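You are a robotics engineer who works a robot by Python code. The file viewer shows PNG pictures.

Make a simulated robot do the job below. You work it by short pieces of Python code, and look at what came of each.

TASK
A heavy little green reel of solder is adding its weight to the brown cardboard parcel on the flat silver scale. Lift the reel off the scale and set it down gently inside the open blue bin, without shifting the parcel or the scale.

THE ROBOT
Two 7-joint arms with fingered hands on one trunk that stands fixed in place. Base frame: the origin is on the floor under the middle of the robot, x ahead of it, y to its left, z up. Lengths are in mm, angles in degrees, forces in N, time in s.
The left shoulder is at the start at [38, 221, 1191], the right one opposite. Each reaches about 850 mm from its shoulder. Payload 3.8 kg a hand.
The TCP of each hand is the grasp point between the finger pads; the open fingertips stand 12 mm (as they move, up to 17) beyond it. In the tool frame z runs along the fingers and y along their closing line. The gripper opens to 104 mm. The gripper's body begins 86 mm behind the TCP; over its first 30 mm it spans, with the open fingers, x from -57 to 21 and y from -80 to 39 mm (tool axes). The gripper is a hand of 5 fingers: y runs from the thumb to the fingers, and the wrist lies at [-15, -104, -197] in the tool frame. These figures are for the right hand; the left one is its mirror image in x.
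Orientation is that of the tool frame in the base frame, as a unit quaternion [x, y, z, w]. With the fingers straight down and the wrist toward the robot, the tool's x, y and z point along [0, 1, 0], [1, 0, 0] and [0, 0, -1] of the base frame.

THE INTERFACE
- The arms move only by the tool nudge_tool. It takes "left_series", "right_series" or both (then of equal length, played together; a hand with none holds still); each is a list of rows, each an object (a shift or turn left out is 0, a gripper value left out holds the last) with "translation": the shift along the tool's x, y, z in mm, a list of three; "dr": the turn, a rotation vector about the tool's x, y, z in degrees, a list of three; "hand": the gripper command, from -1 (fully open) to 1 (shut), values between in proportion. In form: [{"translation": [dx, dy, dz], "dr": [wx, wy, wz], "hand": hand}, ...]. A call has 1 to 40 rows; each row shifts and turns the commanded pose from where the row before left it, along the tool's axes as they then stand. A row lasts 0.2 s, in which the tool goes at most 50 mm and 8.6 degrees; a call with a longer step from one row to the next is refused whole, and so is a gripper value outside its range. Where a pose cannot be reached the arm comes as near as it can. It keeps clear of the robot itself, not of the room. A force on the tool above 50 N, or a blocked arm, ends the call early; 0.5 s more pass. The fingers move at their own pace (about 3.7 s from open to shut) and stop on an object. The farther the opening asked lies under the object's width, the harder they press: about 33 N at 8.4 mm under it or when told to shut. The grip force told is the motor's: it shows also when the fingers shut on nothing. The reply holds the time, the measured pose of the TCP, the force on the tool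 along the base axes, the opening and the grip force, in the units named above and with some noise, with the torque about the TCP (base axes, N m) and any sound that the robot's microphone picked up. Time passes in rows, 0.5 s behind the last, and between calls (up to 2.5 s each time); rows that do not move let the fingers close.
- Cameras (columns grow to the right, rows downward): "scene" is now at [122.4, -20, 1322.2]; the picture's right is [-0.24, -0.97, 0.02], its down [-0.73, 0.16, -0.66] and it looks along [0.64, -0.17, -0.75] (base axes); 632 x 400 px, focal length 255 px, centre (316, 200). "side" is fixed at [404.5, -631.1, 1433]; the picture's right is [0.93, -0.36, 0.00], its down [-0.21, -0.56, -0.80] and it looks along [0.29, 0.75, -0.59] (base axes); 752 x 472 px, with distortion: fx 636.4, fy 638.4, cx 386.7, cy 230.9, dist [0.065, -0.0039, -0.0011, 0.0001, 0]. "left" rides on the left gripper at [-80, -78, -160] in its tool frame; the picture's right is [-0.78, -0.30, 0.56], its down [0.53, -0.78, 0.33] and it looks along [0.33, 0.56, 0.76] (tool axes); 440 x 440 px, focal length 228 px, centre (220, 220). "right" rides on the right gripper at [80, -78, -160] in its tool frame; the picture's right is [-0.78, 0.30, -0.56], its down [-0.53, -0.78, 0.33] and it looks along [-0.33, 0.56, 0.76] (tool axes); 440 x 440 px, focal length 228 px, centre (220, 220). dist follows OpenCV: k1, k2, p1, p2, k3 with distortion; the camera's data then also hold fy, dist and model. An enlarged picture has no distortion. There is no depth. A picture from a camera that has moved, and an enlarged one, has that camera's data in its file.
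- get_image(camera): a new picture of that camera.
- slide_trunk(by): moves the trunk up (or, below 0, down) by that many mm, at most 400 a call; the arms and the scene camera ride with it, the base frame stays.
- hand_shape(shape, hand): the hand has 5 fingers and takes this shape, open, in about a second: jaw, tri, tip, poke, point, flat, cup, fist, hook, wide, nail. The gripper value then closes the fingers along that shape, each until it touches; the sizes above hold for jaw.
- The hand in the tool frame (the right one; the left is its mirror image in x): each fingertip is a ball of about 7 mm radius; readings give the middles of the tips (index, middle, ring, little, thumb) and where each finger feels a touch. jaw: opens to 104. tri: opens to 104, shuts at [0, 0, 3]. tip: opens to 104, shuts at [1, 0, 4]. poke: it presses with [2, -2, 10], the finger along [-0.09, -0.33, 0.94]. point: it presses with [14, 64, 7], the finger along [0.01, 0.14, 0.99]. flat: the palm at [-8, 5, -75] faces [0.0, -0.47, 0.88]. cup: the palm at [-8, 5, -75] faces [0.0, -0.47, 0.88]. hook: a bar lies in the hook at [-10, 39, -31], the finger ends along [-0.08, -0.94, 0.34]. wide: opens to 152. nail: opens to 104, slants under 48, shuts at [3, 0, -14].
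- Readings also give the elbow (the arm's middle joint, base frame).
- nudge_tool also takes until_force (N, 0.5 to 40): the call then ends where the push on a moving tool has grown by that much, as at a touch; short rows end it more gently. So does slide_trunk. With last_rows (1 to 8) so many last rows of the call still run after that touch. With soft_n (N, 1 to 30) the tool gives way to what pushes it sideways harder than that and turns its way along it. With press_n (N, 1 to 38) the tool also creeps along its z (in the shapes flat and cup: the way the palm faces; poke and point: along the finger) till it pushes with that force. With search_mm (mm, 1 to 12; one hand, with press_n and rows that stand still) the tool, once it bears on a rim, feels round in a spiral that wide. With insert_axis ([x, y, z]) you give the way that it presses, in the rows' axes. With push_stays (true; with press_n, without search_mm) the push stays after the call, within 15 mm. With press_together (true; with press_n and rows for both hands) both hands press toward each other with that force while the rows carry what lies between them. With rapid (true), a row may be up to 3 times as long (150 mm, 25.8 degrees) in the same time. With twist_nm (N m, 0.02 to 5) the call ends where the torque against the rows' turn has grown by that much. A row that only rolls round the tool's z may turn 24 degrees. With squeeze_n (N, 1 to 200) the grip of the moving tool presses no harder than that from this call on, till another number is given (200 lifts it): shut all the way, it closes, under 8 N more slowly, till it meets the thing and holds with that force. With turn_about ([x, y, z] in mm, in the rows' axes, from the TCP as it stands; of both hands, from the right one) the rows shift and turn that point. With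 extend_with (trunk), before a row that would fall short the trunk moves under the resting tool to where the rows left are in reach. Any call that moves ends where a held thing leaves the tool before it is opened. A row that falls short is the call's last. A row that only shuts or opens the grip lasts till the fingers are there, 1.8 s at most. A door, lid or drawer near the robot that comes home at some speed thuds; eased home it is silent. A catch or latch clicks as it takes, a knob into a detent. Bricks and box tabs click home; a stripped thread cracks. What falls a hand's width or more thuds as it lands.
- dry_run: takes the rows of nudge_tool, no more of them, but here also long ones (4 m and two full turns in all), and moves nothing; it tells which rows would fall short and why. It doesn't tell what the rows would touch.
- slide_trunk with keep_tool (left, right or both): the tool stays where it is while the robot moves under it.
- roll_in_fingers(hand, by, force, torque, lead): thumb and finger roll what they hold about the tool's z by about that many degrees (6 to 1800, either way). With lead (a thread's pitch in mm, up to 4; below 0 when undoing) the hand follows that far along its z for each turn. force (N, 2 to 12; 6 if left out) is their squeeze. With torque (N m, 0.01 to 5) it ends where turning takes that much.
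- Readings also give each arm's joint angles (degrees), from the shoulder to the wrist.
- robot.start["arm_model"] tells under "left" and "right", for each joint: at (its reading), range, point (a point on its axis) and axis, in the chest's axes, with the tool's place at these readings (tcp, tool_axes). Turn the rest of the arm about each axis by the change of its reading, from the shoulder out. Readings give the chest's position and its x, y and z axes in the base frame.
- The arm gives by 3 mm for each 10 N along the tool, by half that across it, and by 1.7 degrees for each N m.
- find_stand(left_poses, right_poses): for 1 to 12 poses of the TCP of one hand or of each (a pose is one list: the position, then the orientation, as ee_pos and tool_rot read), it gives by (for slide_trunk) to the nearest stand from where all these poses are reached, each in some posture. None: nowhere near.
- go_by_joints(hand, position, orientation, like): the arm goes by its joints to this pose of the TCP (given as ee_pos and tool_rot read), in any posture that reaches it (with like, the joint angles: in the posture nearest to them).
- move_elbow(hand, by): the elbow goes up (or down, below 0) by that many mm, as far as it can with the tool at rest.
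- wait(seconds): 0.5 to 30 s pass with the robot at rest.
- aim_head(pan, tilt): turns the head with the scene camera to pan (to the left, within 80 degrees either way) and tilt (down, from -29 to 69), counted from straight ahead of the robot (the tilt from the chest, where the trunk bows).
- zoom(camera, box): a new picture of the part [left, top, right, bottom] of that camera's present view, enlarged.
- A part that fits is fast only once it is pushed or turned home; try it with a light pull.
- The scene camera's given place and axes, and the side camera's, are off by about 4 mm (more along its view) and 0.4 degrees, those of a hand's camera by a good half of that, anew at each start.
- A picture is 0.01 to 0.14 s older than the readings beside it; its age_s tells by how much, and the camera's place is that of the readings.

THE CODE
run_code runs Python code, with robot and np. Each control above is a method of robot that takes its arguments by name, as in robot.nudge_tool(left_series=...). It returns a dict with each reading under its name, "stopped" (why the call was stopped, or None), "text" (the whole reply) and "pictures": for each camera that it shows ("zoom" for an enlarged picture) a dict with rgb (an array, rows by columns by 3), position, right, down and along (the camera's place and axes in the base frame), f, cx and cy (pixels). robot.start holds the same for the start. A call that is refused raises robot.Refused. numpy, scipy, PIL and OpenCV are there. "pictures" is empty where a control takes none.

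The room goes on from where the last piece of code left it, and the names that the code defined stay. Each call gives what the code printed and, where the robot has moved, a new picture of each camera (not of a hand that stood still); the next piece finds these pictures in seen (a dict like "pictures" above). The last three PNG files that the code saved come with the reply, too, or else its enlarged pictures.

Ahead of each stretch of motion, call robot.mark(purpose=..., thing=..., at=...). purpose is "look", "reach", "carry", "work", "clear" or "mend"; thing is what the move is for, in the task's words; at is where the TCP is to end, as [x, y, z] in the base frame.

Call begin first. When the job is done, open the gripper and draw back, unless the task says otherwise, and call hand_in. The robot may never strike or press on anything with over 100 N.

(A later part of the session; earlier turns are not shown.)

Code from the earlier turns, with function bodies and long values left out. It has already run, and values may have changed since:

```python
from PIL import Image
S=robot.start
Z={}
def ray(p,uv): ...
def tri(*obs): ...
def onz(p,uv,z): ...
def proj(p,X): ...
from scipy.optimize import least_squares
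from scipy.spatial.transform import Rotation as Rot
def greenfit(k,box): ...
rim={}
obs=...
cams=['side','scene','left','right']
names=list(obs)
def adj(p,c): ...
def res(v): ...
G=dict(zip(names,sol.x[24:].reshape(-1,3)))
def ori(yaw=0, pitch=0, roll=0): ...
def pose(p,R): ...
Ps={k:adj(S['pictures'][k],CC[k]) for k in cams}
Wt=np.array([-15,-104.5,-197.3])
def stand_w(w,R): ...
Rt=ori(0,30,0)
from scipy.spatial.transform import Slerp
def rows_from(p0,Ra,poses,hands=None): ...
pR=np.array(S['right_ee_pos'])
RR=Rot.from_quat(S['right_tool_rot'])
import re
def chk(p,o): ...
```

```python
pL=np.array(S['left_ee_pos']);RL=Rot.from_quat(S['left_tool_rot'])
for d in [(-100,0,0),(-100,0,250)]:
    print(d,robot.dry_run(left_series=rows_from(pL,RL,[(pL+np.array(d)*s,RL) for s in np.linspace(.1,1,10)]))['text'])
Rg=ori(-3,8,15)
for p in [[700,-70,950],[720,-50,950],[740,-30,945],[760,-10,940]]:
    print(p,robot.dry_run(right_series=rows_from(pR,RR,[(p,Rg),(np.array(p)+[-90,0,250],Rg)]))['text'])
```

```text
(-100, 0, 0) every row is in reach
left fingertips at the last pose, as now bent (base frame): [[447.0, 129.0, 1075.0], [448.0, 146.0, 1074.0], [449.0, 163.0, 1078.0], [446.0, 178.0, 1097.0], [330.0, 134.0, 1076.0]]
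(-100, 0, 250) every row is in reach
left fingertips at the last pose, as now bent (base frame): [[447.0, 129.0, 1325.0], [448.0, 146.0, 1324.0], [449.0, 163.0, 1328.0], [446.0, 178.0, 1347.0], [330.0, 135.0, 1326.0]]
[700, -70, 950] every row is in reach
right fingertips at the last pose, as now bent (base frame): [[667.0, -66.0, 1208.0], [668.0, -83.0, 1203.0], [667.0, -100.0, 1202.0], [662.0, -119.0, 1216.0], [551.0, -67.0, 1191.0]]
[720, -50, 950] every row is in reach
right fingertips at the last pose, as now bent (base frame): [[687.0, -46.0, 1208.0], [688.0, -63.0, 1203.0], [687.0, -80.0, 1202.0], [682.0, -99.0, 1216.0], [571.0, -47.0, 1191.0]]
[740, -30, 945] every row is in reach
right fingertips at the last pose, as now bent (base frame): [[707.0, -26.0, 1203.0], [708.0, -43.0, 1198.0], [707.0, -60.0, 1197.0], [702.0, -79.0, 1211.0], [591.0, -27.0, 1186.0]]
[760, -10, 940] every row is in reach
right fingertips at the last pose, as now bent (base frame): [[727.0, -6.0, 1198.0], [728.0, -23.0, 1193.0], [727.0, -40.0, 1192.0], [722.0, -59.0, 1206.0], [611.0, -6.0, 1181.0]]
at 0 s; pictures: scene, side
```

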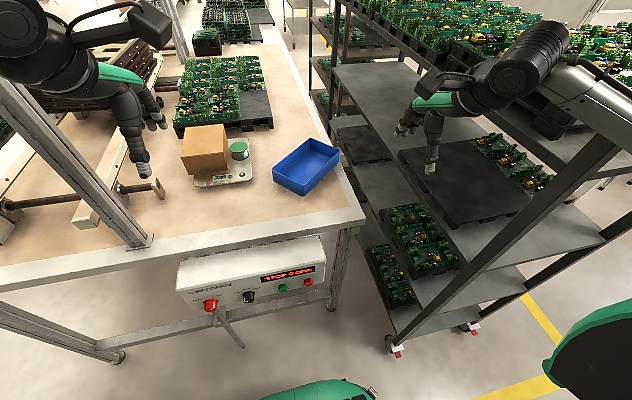

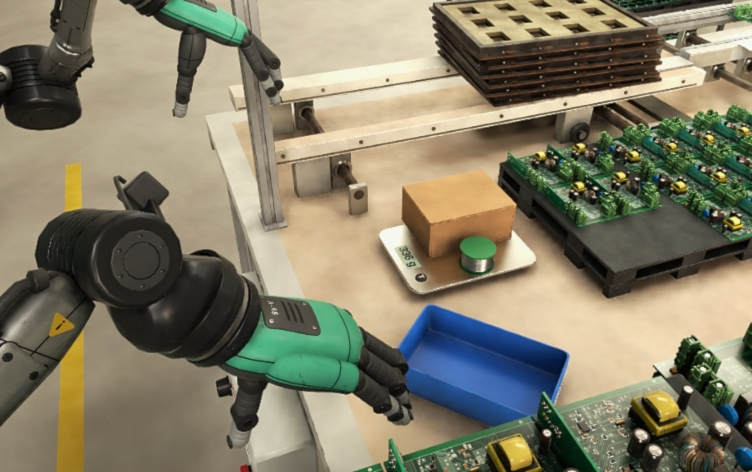

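```python
def smooth(n):
    t=np.arange(1,n+1)/n
    return t*t*(3-2*t)
def show(r,side='right'):
    print('stopped',r['stopped'],'t',r['time'])
    for k in r:
        if k.startswith(side) or k.startswith('chest p') or k.startswith('trunk') or 'sound' in k:print(' ',k,r[k])
def hv(w): return 1-2*w/104
robot.mark(purpose='reach',thing='green reel of solder',at=[745,-20,945])
r=robot.hand_shape(shape='tri',hand='right');print(r['right_fingertips'])
P1=np.array([745,-20,945.])
sl=Slerp([0,1],Rot.concatenate([RR,Rg]))
ps=[(pR+(P1-pR)*s,sl(s)) for s in smooth(15)]
r=robot.nudge_tool(right_series=rows_from(pR,RR,ps,[hv(84)]*15));print(r['text'])
```

```text
[[7.5, 57.5, 3.0], [-8.8, 59.4, 4.3], [-24.8, -8.7, -51.0], [-36.8, -10.5, -55.1], [-0.6, -59.7, 1.4]]
time: 4.4
left_ee_pos: [489.6, 133.6, 1077.3]
left_tool_rot: [0.708, 0.707, 0.0, 0.0]
left_ft_force: [0.2, 0.3, 0.5]
left_ft_torque: [0.0, 0.0, 0.0]
left_width: 103.6
left_gripper_force: 0.0
left_shape: jaw
left_fingertips: [[-6.1, 57.7, 3.7], [10.3, 59.7, 3.5], [28.3, 59.8, -0.2], [42.9, 57.3, -18.7], [-0.7, -57.9, 2.0]]
left_joint angles: [56.0, 28.0, -29.8, 119.7, 34.0, -113.8, 42.2]
left_elbow: [260.3, 344.4, 1040.0]
right_ee_pos: [743.7, -18.7, 945.9]
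right_tool_rot: [0.711, 0.688, 0.143, -0.04]
right_ft_force: [-0.5, -1.0, -0.7]
right_ft_torque: [0.01, 0.03, -0.04]
right_width: 84.9
right_gripper_force: 0.0
right_shape: tri
right_fingertips: [[7.9, 48.9, 3.8], [-9.2, 48.7, 3.8], [-25.2, -6.6, -55.1], [-37.3, -7.8, -61.3], [0.5, -49.8, 3.1]]
right_joint angles: [70.4, 2.2, -43.0, 45.0, 26.9, -53.5, 37.8]
right_elbow: [312.0, -213.7, 1088.8]
right joints allow a turn about the tool's z of: [30.0, -40.0]
trunk travel left (down, up): [-266.0, 190.0]
chest position: [-1.0, 0.2, 1195.7]
chest axes: [[0.9953, 0.0, -0.0964], [0.0, 1.0, 0.0], [0.0964, 0.0, 0.9953]]
head pan, tilt: [-13.8, 43.0]
at 4 s; pictures: scene, right, side
```

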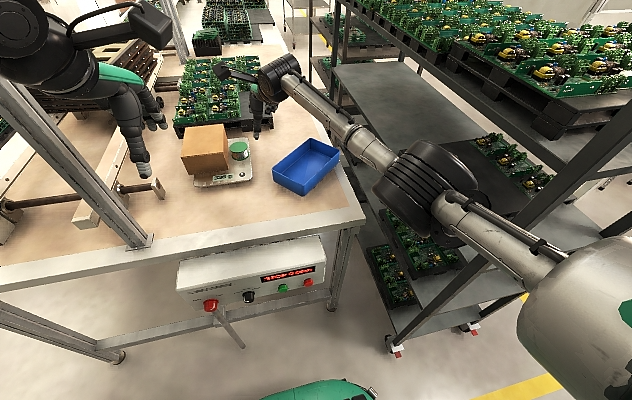

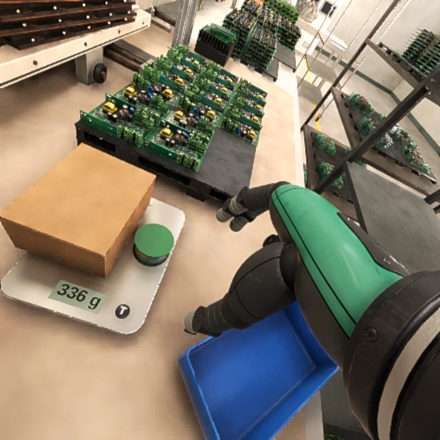

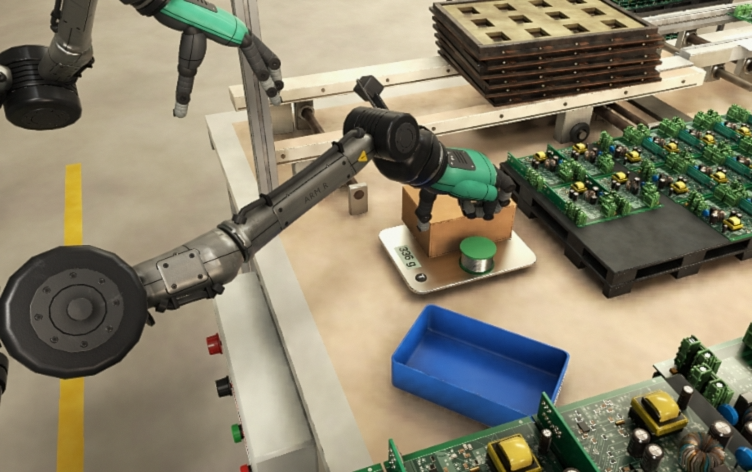

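```python
Z['right_2']=robot.zoom(camera='right',box=[0,140,200,340])['pictures']['zoom']
Image.fromarray(Z['right_2']['rgb']).resize((880,880),Image.LANCZOS).save('z_right2.png')
robot.mark(purpose='reach',thing='green reel of solder',at=[745,-20,945])
r=robot.slide_trunk(by=-250,keep_tool='both');print(r['text'])
```

```text
time: 8.8
left_ee_pos: [488.5, 134.2, 1078.3]
left_tool_rot: [0.708, 0.707, 0.0, 0.0]
left_ft_force: [0.3, 1.1, -0.2]
left_ft_torque: [-0.02, -0.01, 0.05]
left_width: 103.6
left_gripper_force: 0.0
left_shape: jaw
left_fingertips: [[-6.1, 57.7, 3.7], [10.3, 59.7, 3.5], [28.3, 59.8, -0.2], [42.9, 57.3, -18.7], [-0.7, -57.9, 2.0]]
left_joint angles: [156.7, 39.6, -65.3, 96.8, 94.4, -115.3, 58.5]
left_elbow: [324.7, 386.0, 1056.9]
right_ee_pos: [744.7, -18.3, 947.5]
right_tool_rot: [0.712, 0.686, 0.142, -0.04]
right_ft_force: [0.2, -0.2, -0.1]
right_ft_torque: [0.05, 0.04, 0.01]
right_width: 84.9
right_gripper_force: 0.1
right_shape: tri
right_fingertips: [[7.9, 48.9, 3.8], [-9.2, 48.7, 3.8], [-25.2, -6.6, -55.1], [-37.3, -7.8, -61.3], [0.5, -49.8, 3.1]]
right_joint angles: [111.4, 5.3, -33.2, 72.0, 31.8, -95.8, 42.5]
right_elbow: [437.4, -229.0, 882.9]
trunk travel left (down, up): [-16.0, 440.0]
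chest position: [108.1, 0.2, 913.6]
chest axes: [[0.8792, 0.0, -0.4765], [0.0, 1.0, -0.0001], [0.4765, 0.0001, 0.8792]]
head pan, tilt: [-13.8, 43.0]
at 9 s; pictures: scene, side, z_right2.png
```

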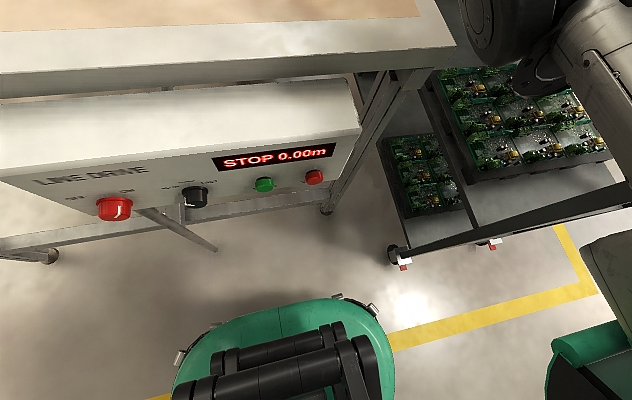

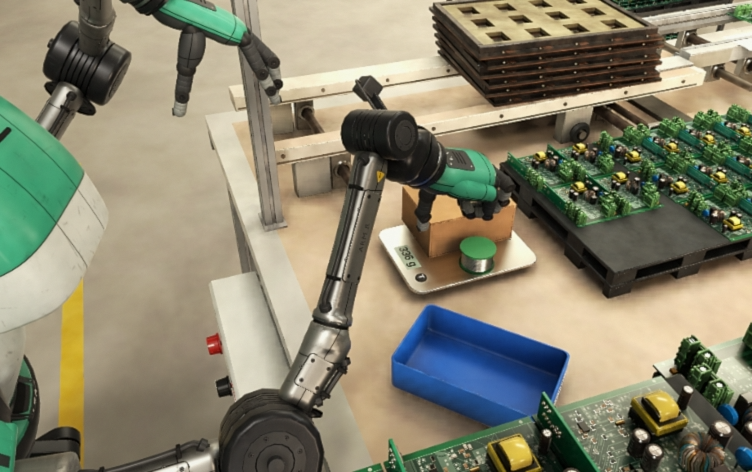

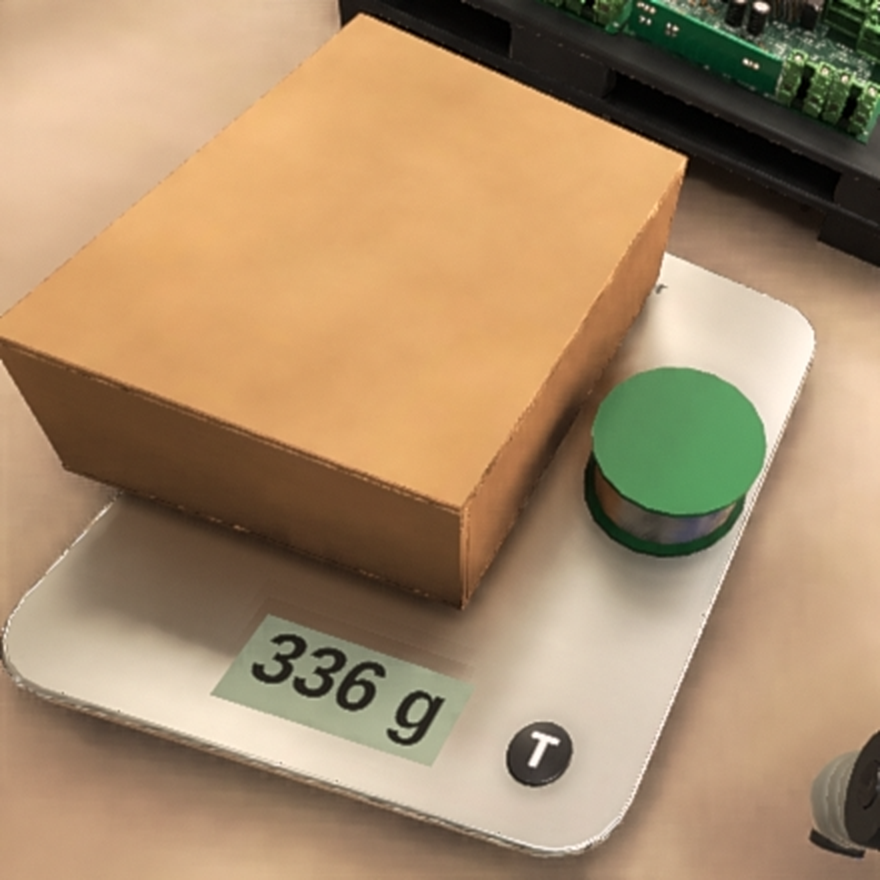

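```python
sc2=seen['scene'];sd2=seen['side']
print('ctrl box right front corner',tri((sc2,(360,128)),(S['pictures']['scene'],(325,258))))
print('ctrl box left front corner',tri((Ps['side'],(210,283)),(Ps['scene'],(176,290))))
print('table corner',tri((sc2,(455,43)),(S['pictures']['scene'],(365,218))))
robot.mark(purpose='look',thing='green reel of solder',at=[745,-20,945])
r=robot.aim_head(pan=-3,tilt=0)
Z['scene_2']=robot.get_image(camera='scene')['pictures']['scene']
uv=proj(Z['scene_2'],[810,80,805]);print(uv,Z['scene_2']['position'])
Z['scene_2']=robot.zoom(camera='scene',box=[uv[0]-70,uv[1]-44,uv[0]+70,uv[1]+44])['pictures']['zoom']
Image.fromarray(Z['scene_2']['rgb']).resize((1264,800),Image.LANCZOS).save('z_scene2.png')
rim['right_2'],e=greenfit('right_2',[285,175,395,262]);print(e)
```

```text
ctrl box right front corner (array([ 420.8, -129.4,  749.3]), [0.5, 0.5])
ctrl box left front corner (array([423.3, 222.3, 724.5]), [1.8, 1.8])
table corner (array([ 496. , -258.6,  782.4]), [1.6, 1.6])
[263.1093313  185.33543313] [ 314.    -4.6 1038.3]
((339.4173889160156, 220.23941040039062), (71.93025207519531, 86.03545379638672), 100.54163360595703)
at 10 s; pictures: scene, side, z_scene2.png
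```

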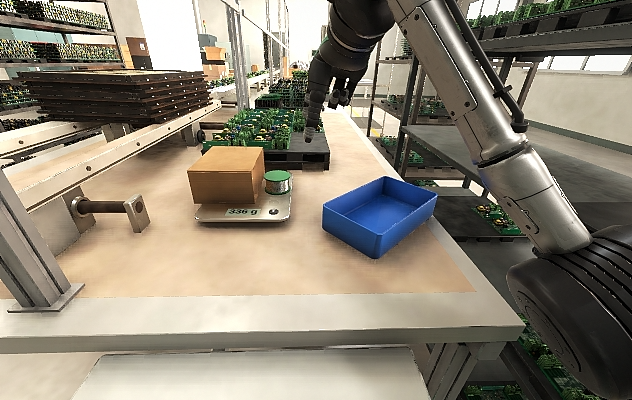

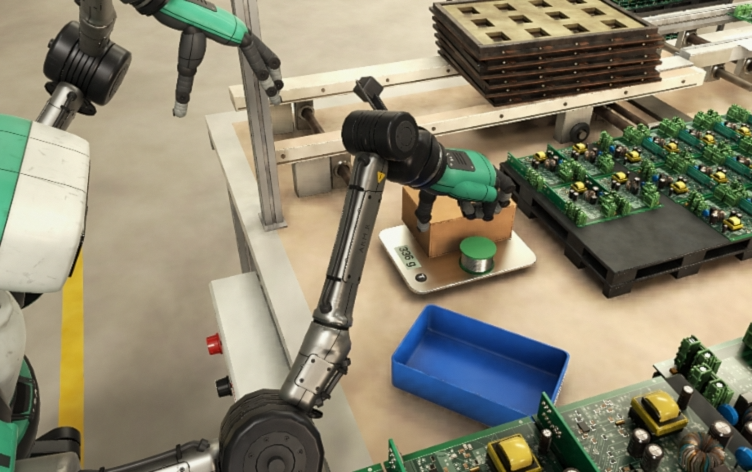

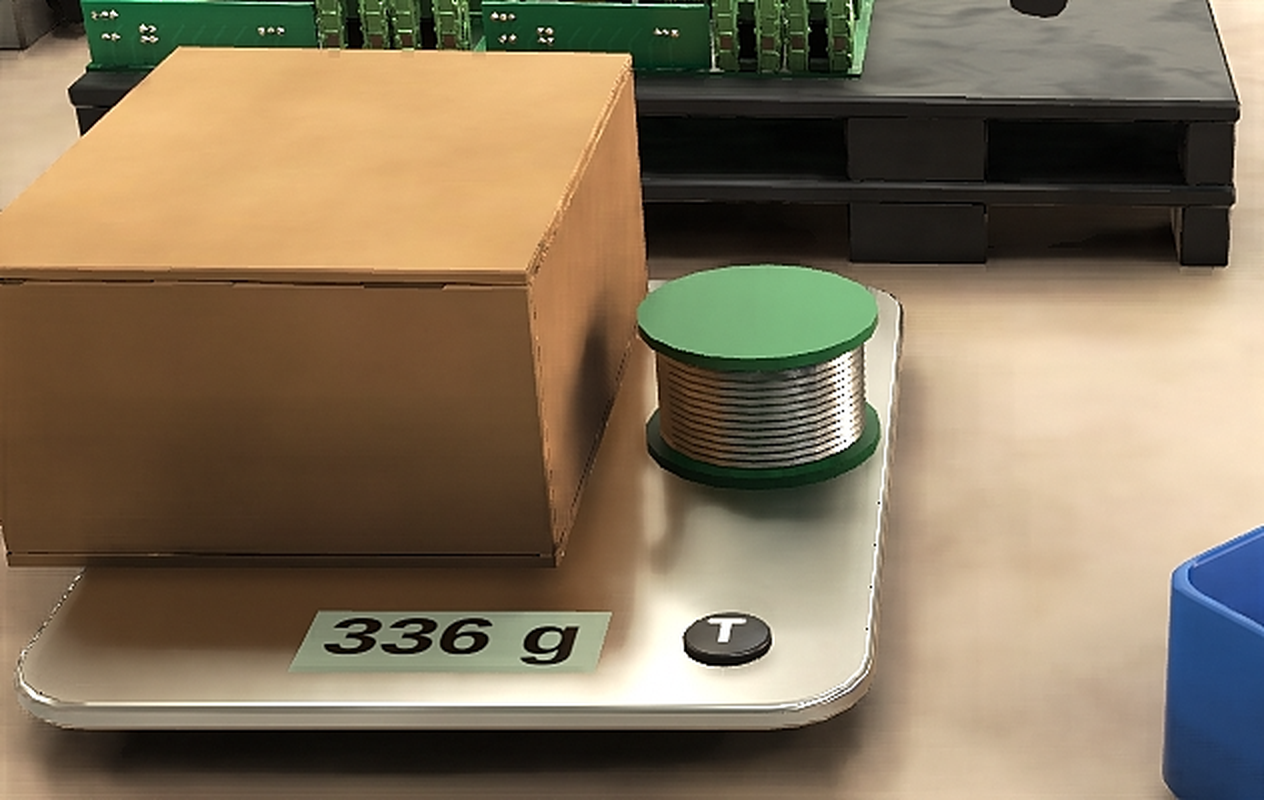

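```python
obs['reel']=[('side',(431,287)),('scene',(398,163.5)),('left',(274.5,123)),('right',(264,101)),('right_2',(339.5,217.5)),('scene_2',(379,155))]
obs['T']+=[('right_2',(269.7,375.5)),('scene_2',(364,317))]
obs['pNRt']+=[('right_2',(231.5,253)),('scene_2',(264,136))]
obs['pFRt']+=[('right_2',(344,79)),('scene_2',(316,27))]
obs['pFLt']+=[('right_2',(180.5,6.5)),('scene_2',(89,23.5))]
obs['pNRb']+=[('right_2',(232,304)),('scene_2',(278.5,283.5))]
def adj2(p,c,e=np.zeros(6)):
    M=np.array([p['right'],p['down'],p['along']]).T
    return adj(p,np.r_[M@(c[:3]+e[:3]),M@(c[3:]+e[3:])])
def BA(extra):
    ne=len(extra)
    def unpack(v): return v[:24].reshape(4,6),v[24:24+6*ne].reshape(ne,6),v[24+6*ne:].reshape(-1,3)
    def cam(k,C,E): return adj2(Z[k],C[cams.index(k.split('_')[0])],E[extra.index(k)] if k in extra else np.zeros(6))
    def res(v):
        C,E,X=unpack(v);r=[]
        for i in range(4):
            s=1 if i<2 else .6
            r+=list(C[i,:3]/(np.array([2.5,2.5,4])*s))+list(C[i,3:]/(.3*s))
        for e in E:r+=list(e[:3]/.8)+list(e[3:]/.1)
        for n,x in zip(names,X):
            for k,uv in obs[n]: r+=list((proj(cam(k,C,E),x)-uv)/(1.2 if n[0] in 'rTp' else 2.5))
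        g=dict(zip(names,X))
        for a,b in [('pNRt','pFRt'),('pNRt','pNLt'),('pNRt','pFLt'),('pNRb','pFRb'),('A','B'),('A','C'),('A','D')]:r.append((g[a][2]-g[b][2])/.5)
        for a,b in [('pNRt','pNRb'),('pFRt','pFRb')]:r+=list((g[a][:2]-g[b][:2])/.5)
        return np.array(r)
    s=least_squares(res,np.r_[np.zeros(24+6*ne),np.array([G[n] for n in names]).ravel()])
    C,E,X=unpack(s.x);print(s.cost);print(C.round(2),E.round(2))
    cov=np.linalg.inv(s.jac.T@s.jac);print('sd reel',np.sqrt(np.diag(cov))[24+6*ne:27+6*ne])
    return dict(zip(cams,C)),dict(zip(names,X))
C2,G=BA(['right_2','scene_2'])
for k in G:print(k,G[k].round(1))
pc=np.array(r['right_ee_pos']);Rc=Rot.from_quat(r['right_tool_rot'])
print(robot.dry_run(right_series=rows_from(pc,Rc,[([822,42,860],Rg),([826,48,799],Rg),([824,40,865],Rg),([724,-155,865],ori(-40,8,15)),([724,-155,785],ori(-40,8,15))]))['text'])
```

```text
16.50179328100828
[[ 0.39  0.75 -0.02 -0.19  0.18  0.07]
 [ 1.33  2.16  6.41 -0.1   0.21 -0.16]
 [ 0.02 -0.04 -0.63  0.02  0.02 -0.03]
 [-0.35 -0.43 -4.64  0.06 -0.09  0.14]] [[-0.31  0.07 -0.33 -0.   -0.04  0.  ]
 [ 0.2   0.64  0.26 -0.09  0.03 -0.02]]
sd reel [2.06648592 1.44501482 2.15764415]
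reel [821.5  46.2 817.4]
T [725.   45.4 786.8]
pNRt [757.1  85.3 852.4]
pFRt [906.4  84.5 852.5]
pNLt [756.9 200.4 852.5]
pFLt [907.  200.  852.5]
pNRb [757.3  85.3 784.5]
pFRb [906.3  84.5 784.4]
A [697.4 -43.  816.4]
B [ 826.6 -188.4  816.4]
C [ 741.  -264.2  816.3]
D [ 611.1 -118.5  816.4]
Db [ 609.9 -118.1  772.8]
every row is in reach
right fingertips at the last pose, as now bent (base frame): [[768.0, -179.0, 790.0], [758.0, -192.0, 786.0], [690.0, -175.0, 830.0], [681.0, -184.0, 833.0], [688.0, -122.0, 775.0]]
at 10 s; pictures: scene, side
```

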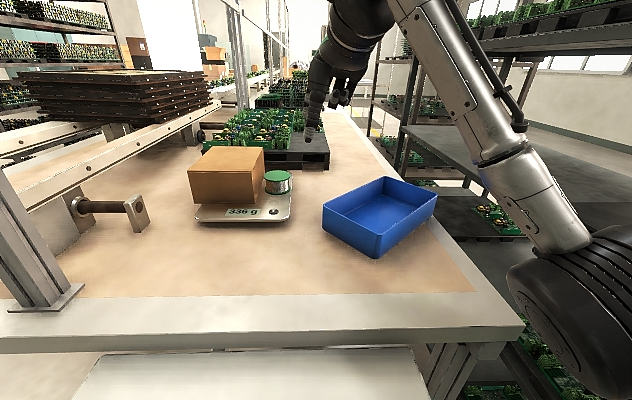

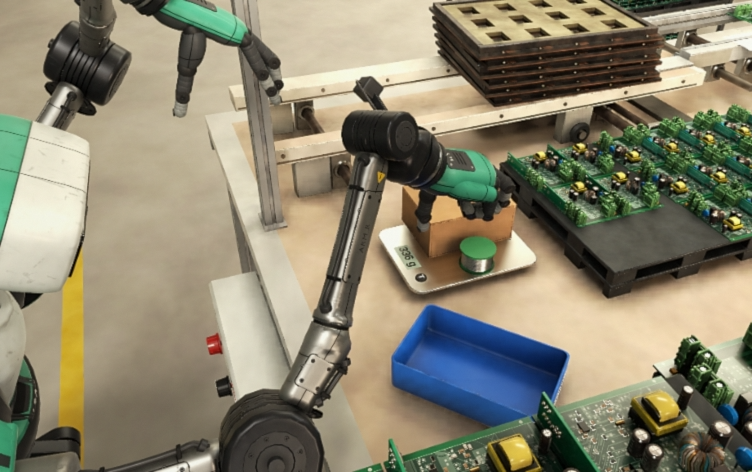

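```python
Rg2=ori(-3,6,13)
def bez(P,s):
    P=[np.array(p,float) for p in P]
    while len(P)>1:P=[a+(b-a)*s for a,b in zip(P[:-1],P[1:])]
    return P[0]
P2=np.array([821,45,842.])
sl=Slerp([0,1],Rot.concatenate([Rc,Rg2]))
ps=[(bez([pc,[815,40,915],P2],s),sl(s)) for s in smooth(10)]
rows=rows_from(pc,Rc,ps,[hv(78)]*10)
t=robot.dry_run(right_series=rows+rows_from(P2,Rg2,[([821,45,806],Rg2),([821,43,870],Rg2)]))['text'];print(t)
if 'every row' in t:
    robot.mark(purpose='reach',thing='green reel of solder',at=[821,45,842])
    r=robot.nudge_tool(right_series=rows);show(r)
    def zoomat(cam,X,hw,name,scale=2):
        p=robot.get_image(camera=cam)['pictures'][cam];uv=proj(p,X);H,W=p['rgb'].shape[:2];hh=hw*H/W
        u=min(max(uv[0],hw),W-hw);v=min(max(uv[1],hh),H-hh)
        q=robot.zoom(camera=cam,box=[float(u-hw),float(v-hh),float(u+hw),float(v+hh)])['pictures']['zoom'];Z[name]=q
        Image.fromarray(q['rgb']).resize((W*scale,H*scale),Image.LANCZOS).save(f'z_{name}.png');return q
    for c,hw in [('scene',60),('side',80),('right',90)]:
        zoomat(c,[821,46,820],hw,c+'_3')
```

```text
every row is in reach
right fingertips at the last pose, as now bent (base frame): [[870.0, 51.0, 874.0], [869.0, 34.0, 870.0], [807.0, 8.0, 917.0], [805.0, -5.0, 920.0], [771.0, 47.0, 862.0]]
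stopped None t 12.8
  right_ee_pos [820.2, 45.7, 841.3]
  right_tool_rot [0.713, 0.69, 0.117, -0.041]
  right_ft_force [-0.4, -1.1, 0.0]
  right_ft_torque [0.01, 0.0, 0.0]
  right_width 77.5
  right_gripper_force 0.1
  right_shape tri
  right_fingertips [[7.8, 46.3, 4.4], [-8.9, 46.9, 3.7], [-25.2, -6.6, -55.1], [-37.3, -8.1, -62.5], [-0.6, -48.0, 3.2]]
  right_joint angles [120.5, -2.8, -59.2, 39.8, 47.1, -70.1, 44.9]
  right_elbow [434.1, -180.9, 917.0]
  right joints allow a turn about the tool's z of [20.0, -50.0]
  trunk travel left (down, up) [-16.0, 440.0]
  chest position [109.7, -0.9, 910.5]
at 13 s; pictures: scene, right, side, z_scene_3.png, z_side_3.png, z_right_3.png
```

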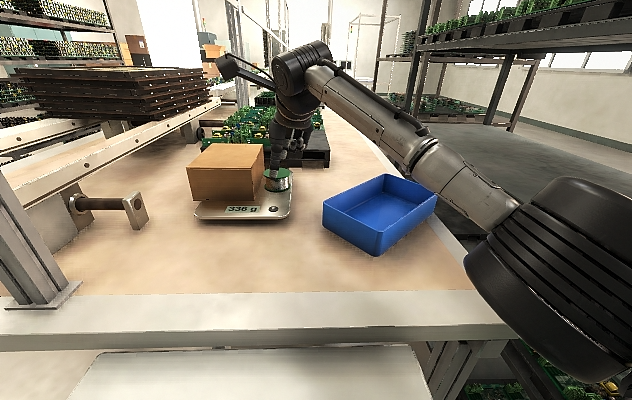

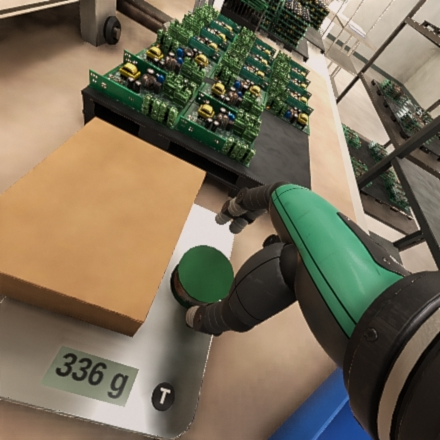

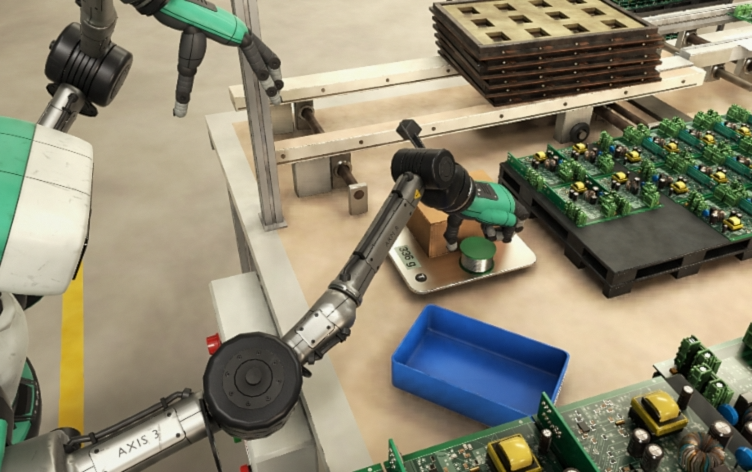

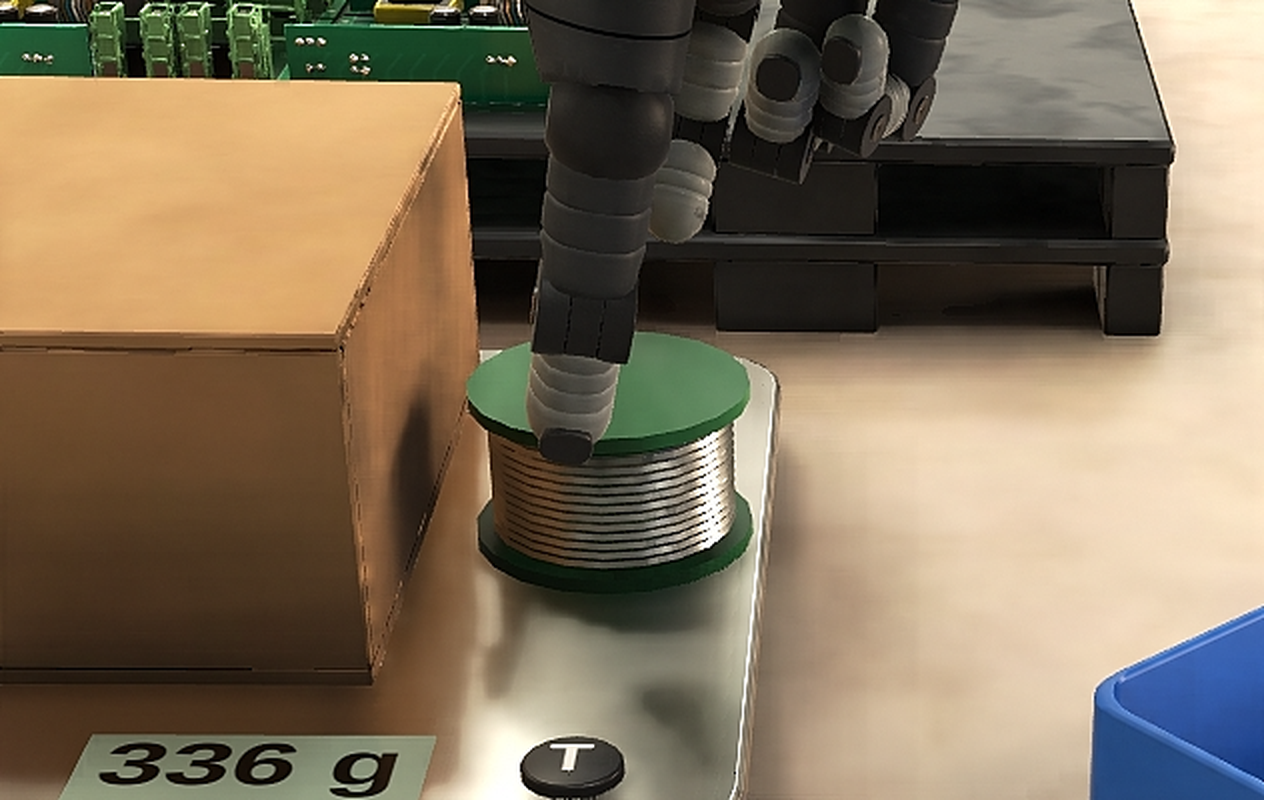

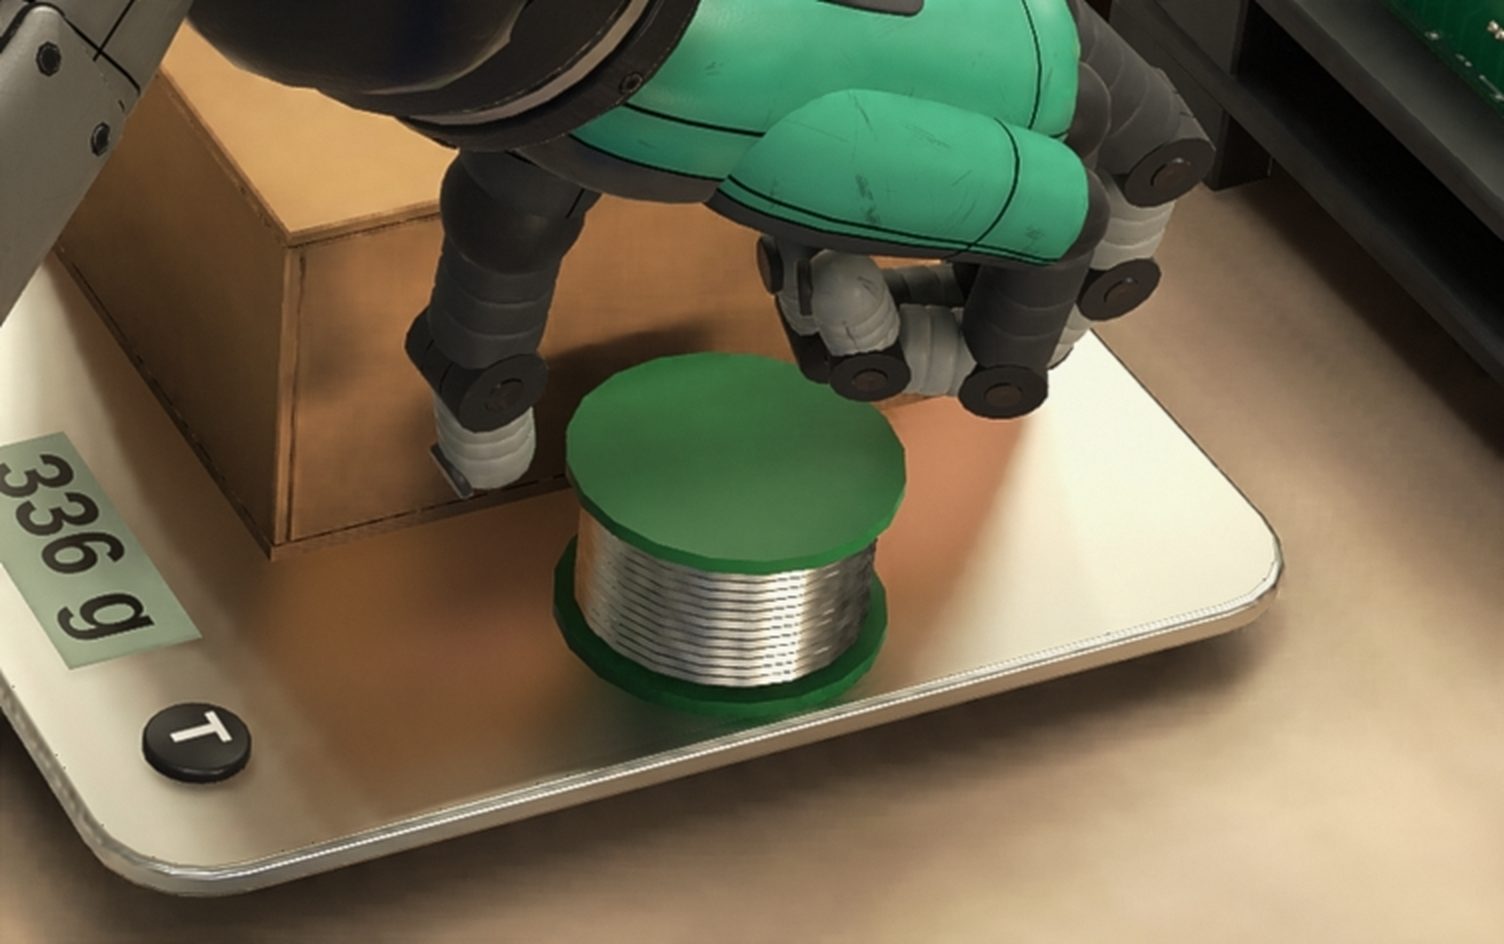

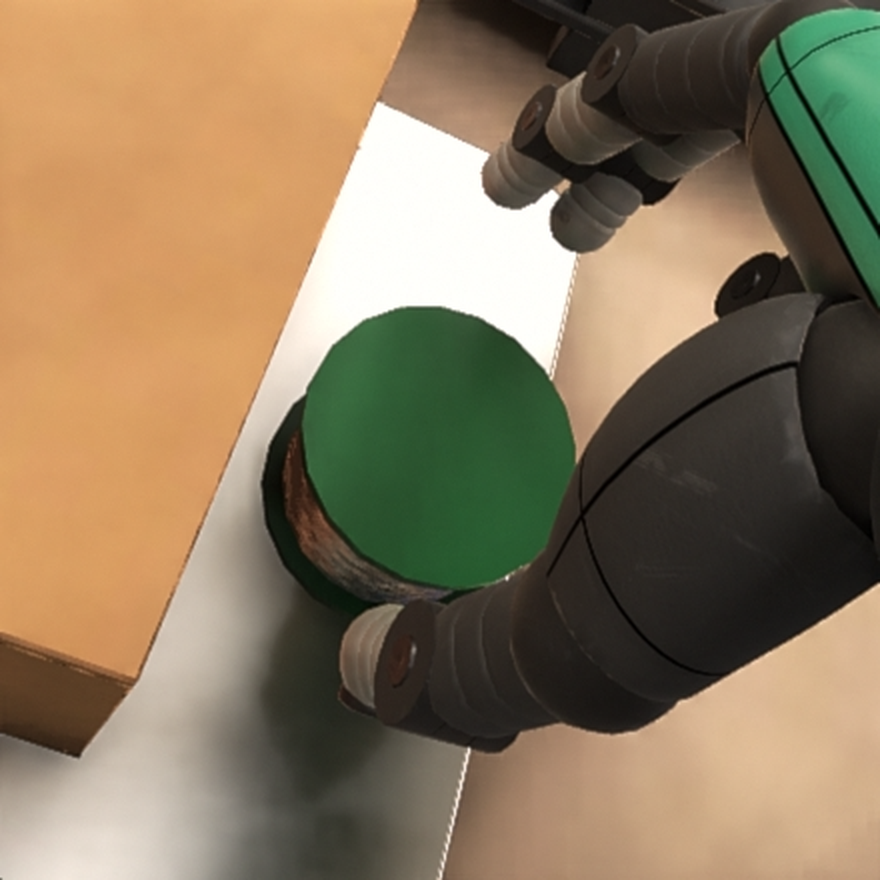

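```python
pc=np.array(r['right_ee_pos']);Rc=Rot.from_quat(r['right_tool_rot'])
tips=pc+Rc.apply(np.array(r['right_fingertips']));print(tips.round(1))
Q={c:adj2(Z[c+'_3'],C2[c]) for c in ['scene','side','right']}
for c in Q: print(c,(proj(Q[c],tips)*2).round().tolist(),(proj(Q[c],G['reel'])*2).round())
h=lambda u,v:(u/2,v/2)
print('thumb',tri((Q['scene'],h(570,415)),(Q['side'],h(488,448)),(Q['right'],h(385,655))))
print('reel',tri((Q['scene'],h(608,384)),(Q['side'],h(736,454)),(Q['right'],h(440,444))))
print('little DIP',tri((Q['scene'],h(880,125)),(Q['side'],h(868,378))))
print('little PIP',tri((Q['scene'],h(922,105)),(Q['side'],h(1005,392))))
print('ring DIP low',tri((Q['scene'],h(803,182)),(Q['side'],h(825,383))))
```

```text
[[866.9  52.2 843.5]
 [867.   35.8 840.6]
 [807.1   9.3 888.4]
 [804.5  -4.  892.7]
 [772.8  47.9 833.1]]
scene [[596.0, 192.0], [675.0, 206.0], [789.0, 66.0], [862.0, 48.0], [575.0, 415.0]] [611. 391.]
side [[975.0, 252.0], [1024.0, 322.0], [804.0, 253.0], [834.0, 282.0], [471.0, 442.0]] [735. 457.]
right [[516.0, 181.0], [582.0, 221.0], [823.0, 450.0], [921.0, 491.0], [386.0, 681.0]] [440. 440.]
thumb (array([776.7,  48.8, 831. ]), [0.7, 0.8, 0.3])
reel (array([820.8,  46.3, 818.6]), [0.7, 0.7, 0.7])
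little DIP (array([810.2,  -7.6, 876.1]), [0.5, 0.5])
little PIP (array([829.6, -15.9, 874. ]), [0.6, 0.6])
ring DIP low (array([811.9,   6.9, 864.2]), [0.5, 0.5])
at 13 s; pictures: none, as the robot has not moved
```

```python
P3=np.array([821,44.8,806.5])
robot.mark(purpose='reach',thing='green reel of solder',at=P3.tolist())
ps=[(P2+(P3-P2)*s,Rg2) for s in smooth(7)]
r=robot.nudge_tool(right_series=rows_from(P2,Rg2,ps),until_force=5);show(r)
if r['stopped'] is None:
    r=robot.nudge_tool(right_series=[{'hand':1.0},{},{}],squeeze_n=14);print(r['text'])
for c,hw in [('scene',60),('side',80),('right',90)]:
    zoomat(c,[821,46,810],hw,c+'_4')
```

```text
stopped None t 14.9
  right_ee_pos [821.0, 46.3, 805.8]
  right_tool_rot [0.713, 0.69, 0.117, -0.042]
  right_ft_force [0.2, 0.6, -0.2]
  right_ft_torque [-0.05, -0.01, -0.04]
  right_width 77.5
  right_gripper_force 0.0
  right_shape tri
  right_fingertips [[7.8, 46.3, 4.4], [-8.9, 46.9, 3.7], [-25.2, -6.6, -55.1], [-37.3, -8.1, -62.5], [-0.6, -48.0, 3.2]]
  right_joint angles [117.8, 0.0, -64.5, 43.9, 49.0, -67.2, 48.4]
  right_elbow [437.0, -194.2, 896.6]
  right joints allow a turn about the tool's z of [20.0, -50.0]
  trunk travel left (down, up) [-16.0, 440.0]
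  chest position [109.7, -0.9, 910.6]
time: 17.8
left_ee_pos: [489.4, 135.8, 1076.8]
left_tool_rot: [0.708, 0.707, 0.0, 0.0]
left_ft_force: [-1.3, -0.2, 0.1]
left_mean force: [0.05, -0.16, -0.02]
left_ft_torque: [0.01, 0.0, 0.0]
left_width: 103.6
left_gripper_force: 0.0
left_shape: jaw
left_fingertips: [[-6.1, 57.7, 3.7], [10.3, 59.7, 3.5], [28.3, 59.8, -0.2], [42.9, 57.3, -18.7], [-0.7, -57.9, 2.0]]
left_joint angles: [157.2, 39.3, -65.1, 96.4, 94.4, -115.6, 58.3]
left_elbow: [328.6, 384.6, 1052.3]
right_ee_pos: [820.9, 46.7, 805.6]
right_tool_rot: [0.714, 0.689, 0.116, -0.041]
right_ft_force: [-0.3, 0.8, -0.5]
right_mean force: [0.09, 0.1, 0.13]
right_ft_torque: [0.03, 0.03, 0.01]
right_width: 48.1
right_gripper_force: 14.4
right_shape: tri
right_fingertips: [[7.8, 29.0, 3.7], [-9.5, 29.8, 3.9], [-24.7, -6.7, -63.5], [-37.5, -5.2, -70.3], [-0.3, -35.2, 3.2]]
right_touch: [[8.2, 24.9, 2.9], [-7.9, 24.3, 2.9], -, -, [-1.2, -29.3, 2.5]]
right_joint angles: [117.8, -0.2, -64.4, 43.7, 49.1, -67.3, 48.3]
right_elbow: [434.7, -196.5, 900.9]
right joints allow a turn about the tool's z of: [20.0, -50.0]
trunk travel left (down, up): [-16.0, 440.0]
chest position: [109.8, -0.8, 910.6]
chest axes: [[0.8768, -0.0001, -0.4808], [0.0, 1.0, -0.0001], [0.4808, 0.0001, 0.8768]]
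head pan, tilt: [-2.9, 0.0]
at 18 s; pictures: scene, right, side, z_scene_4.png, z_side_4.png, z_right_4.png
```

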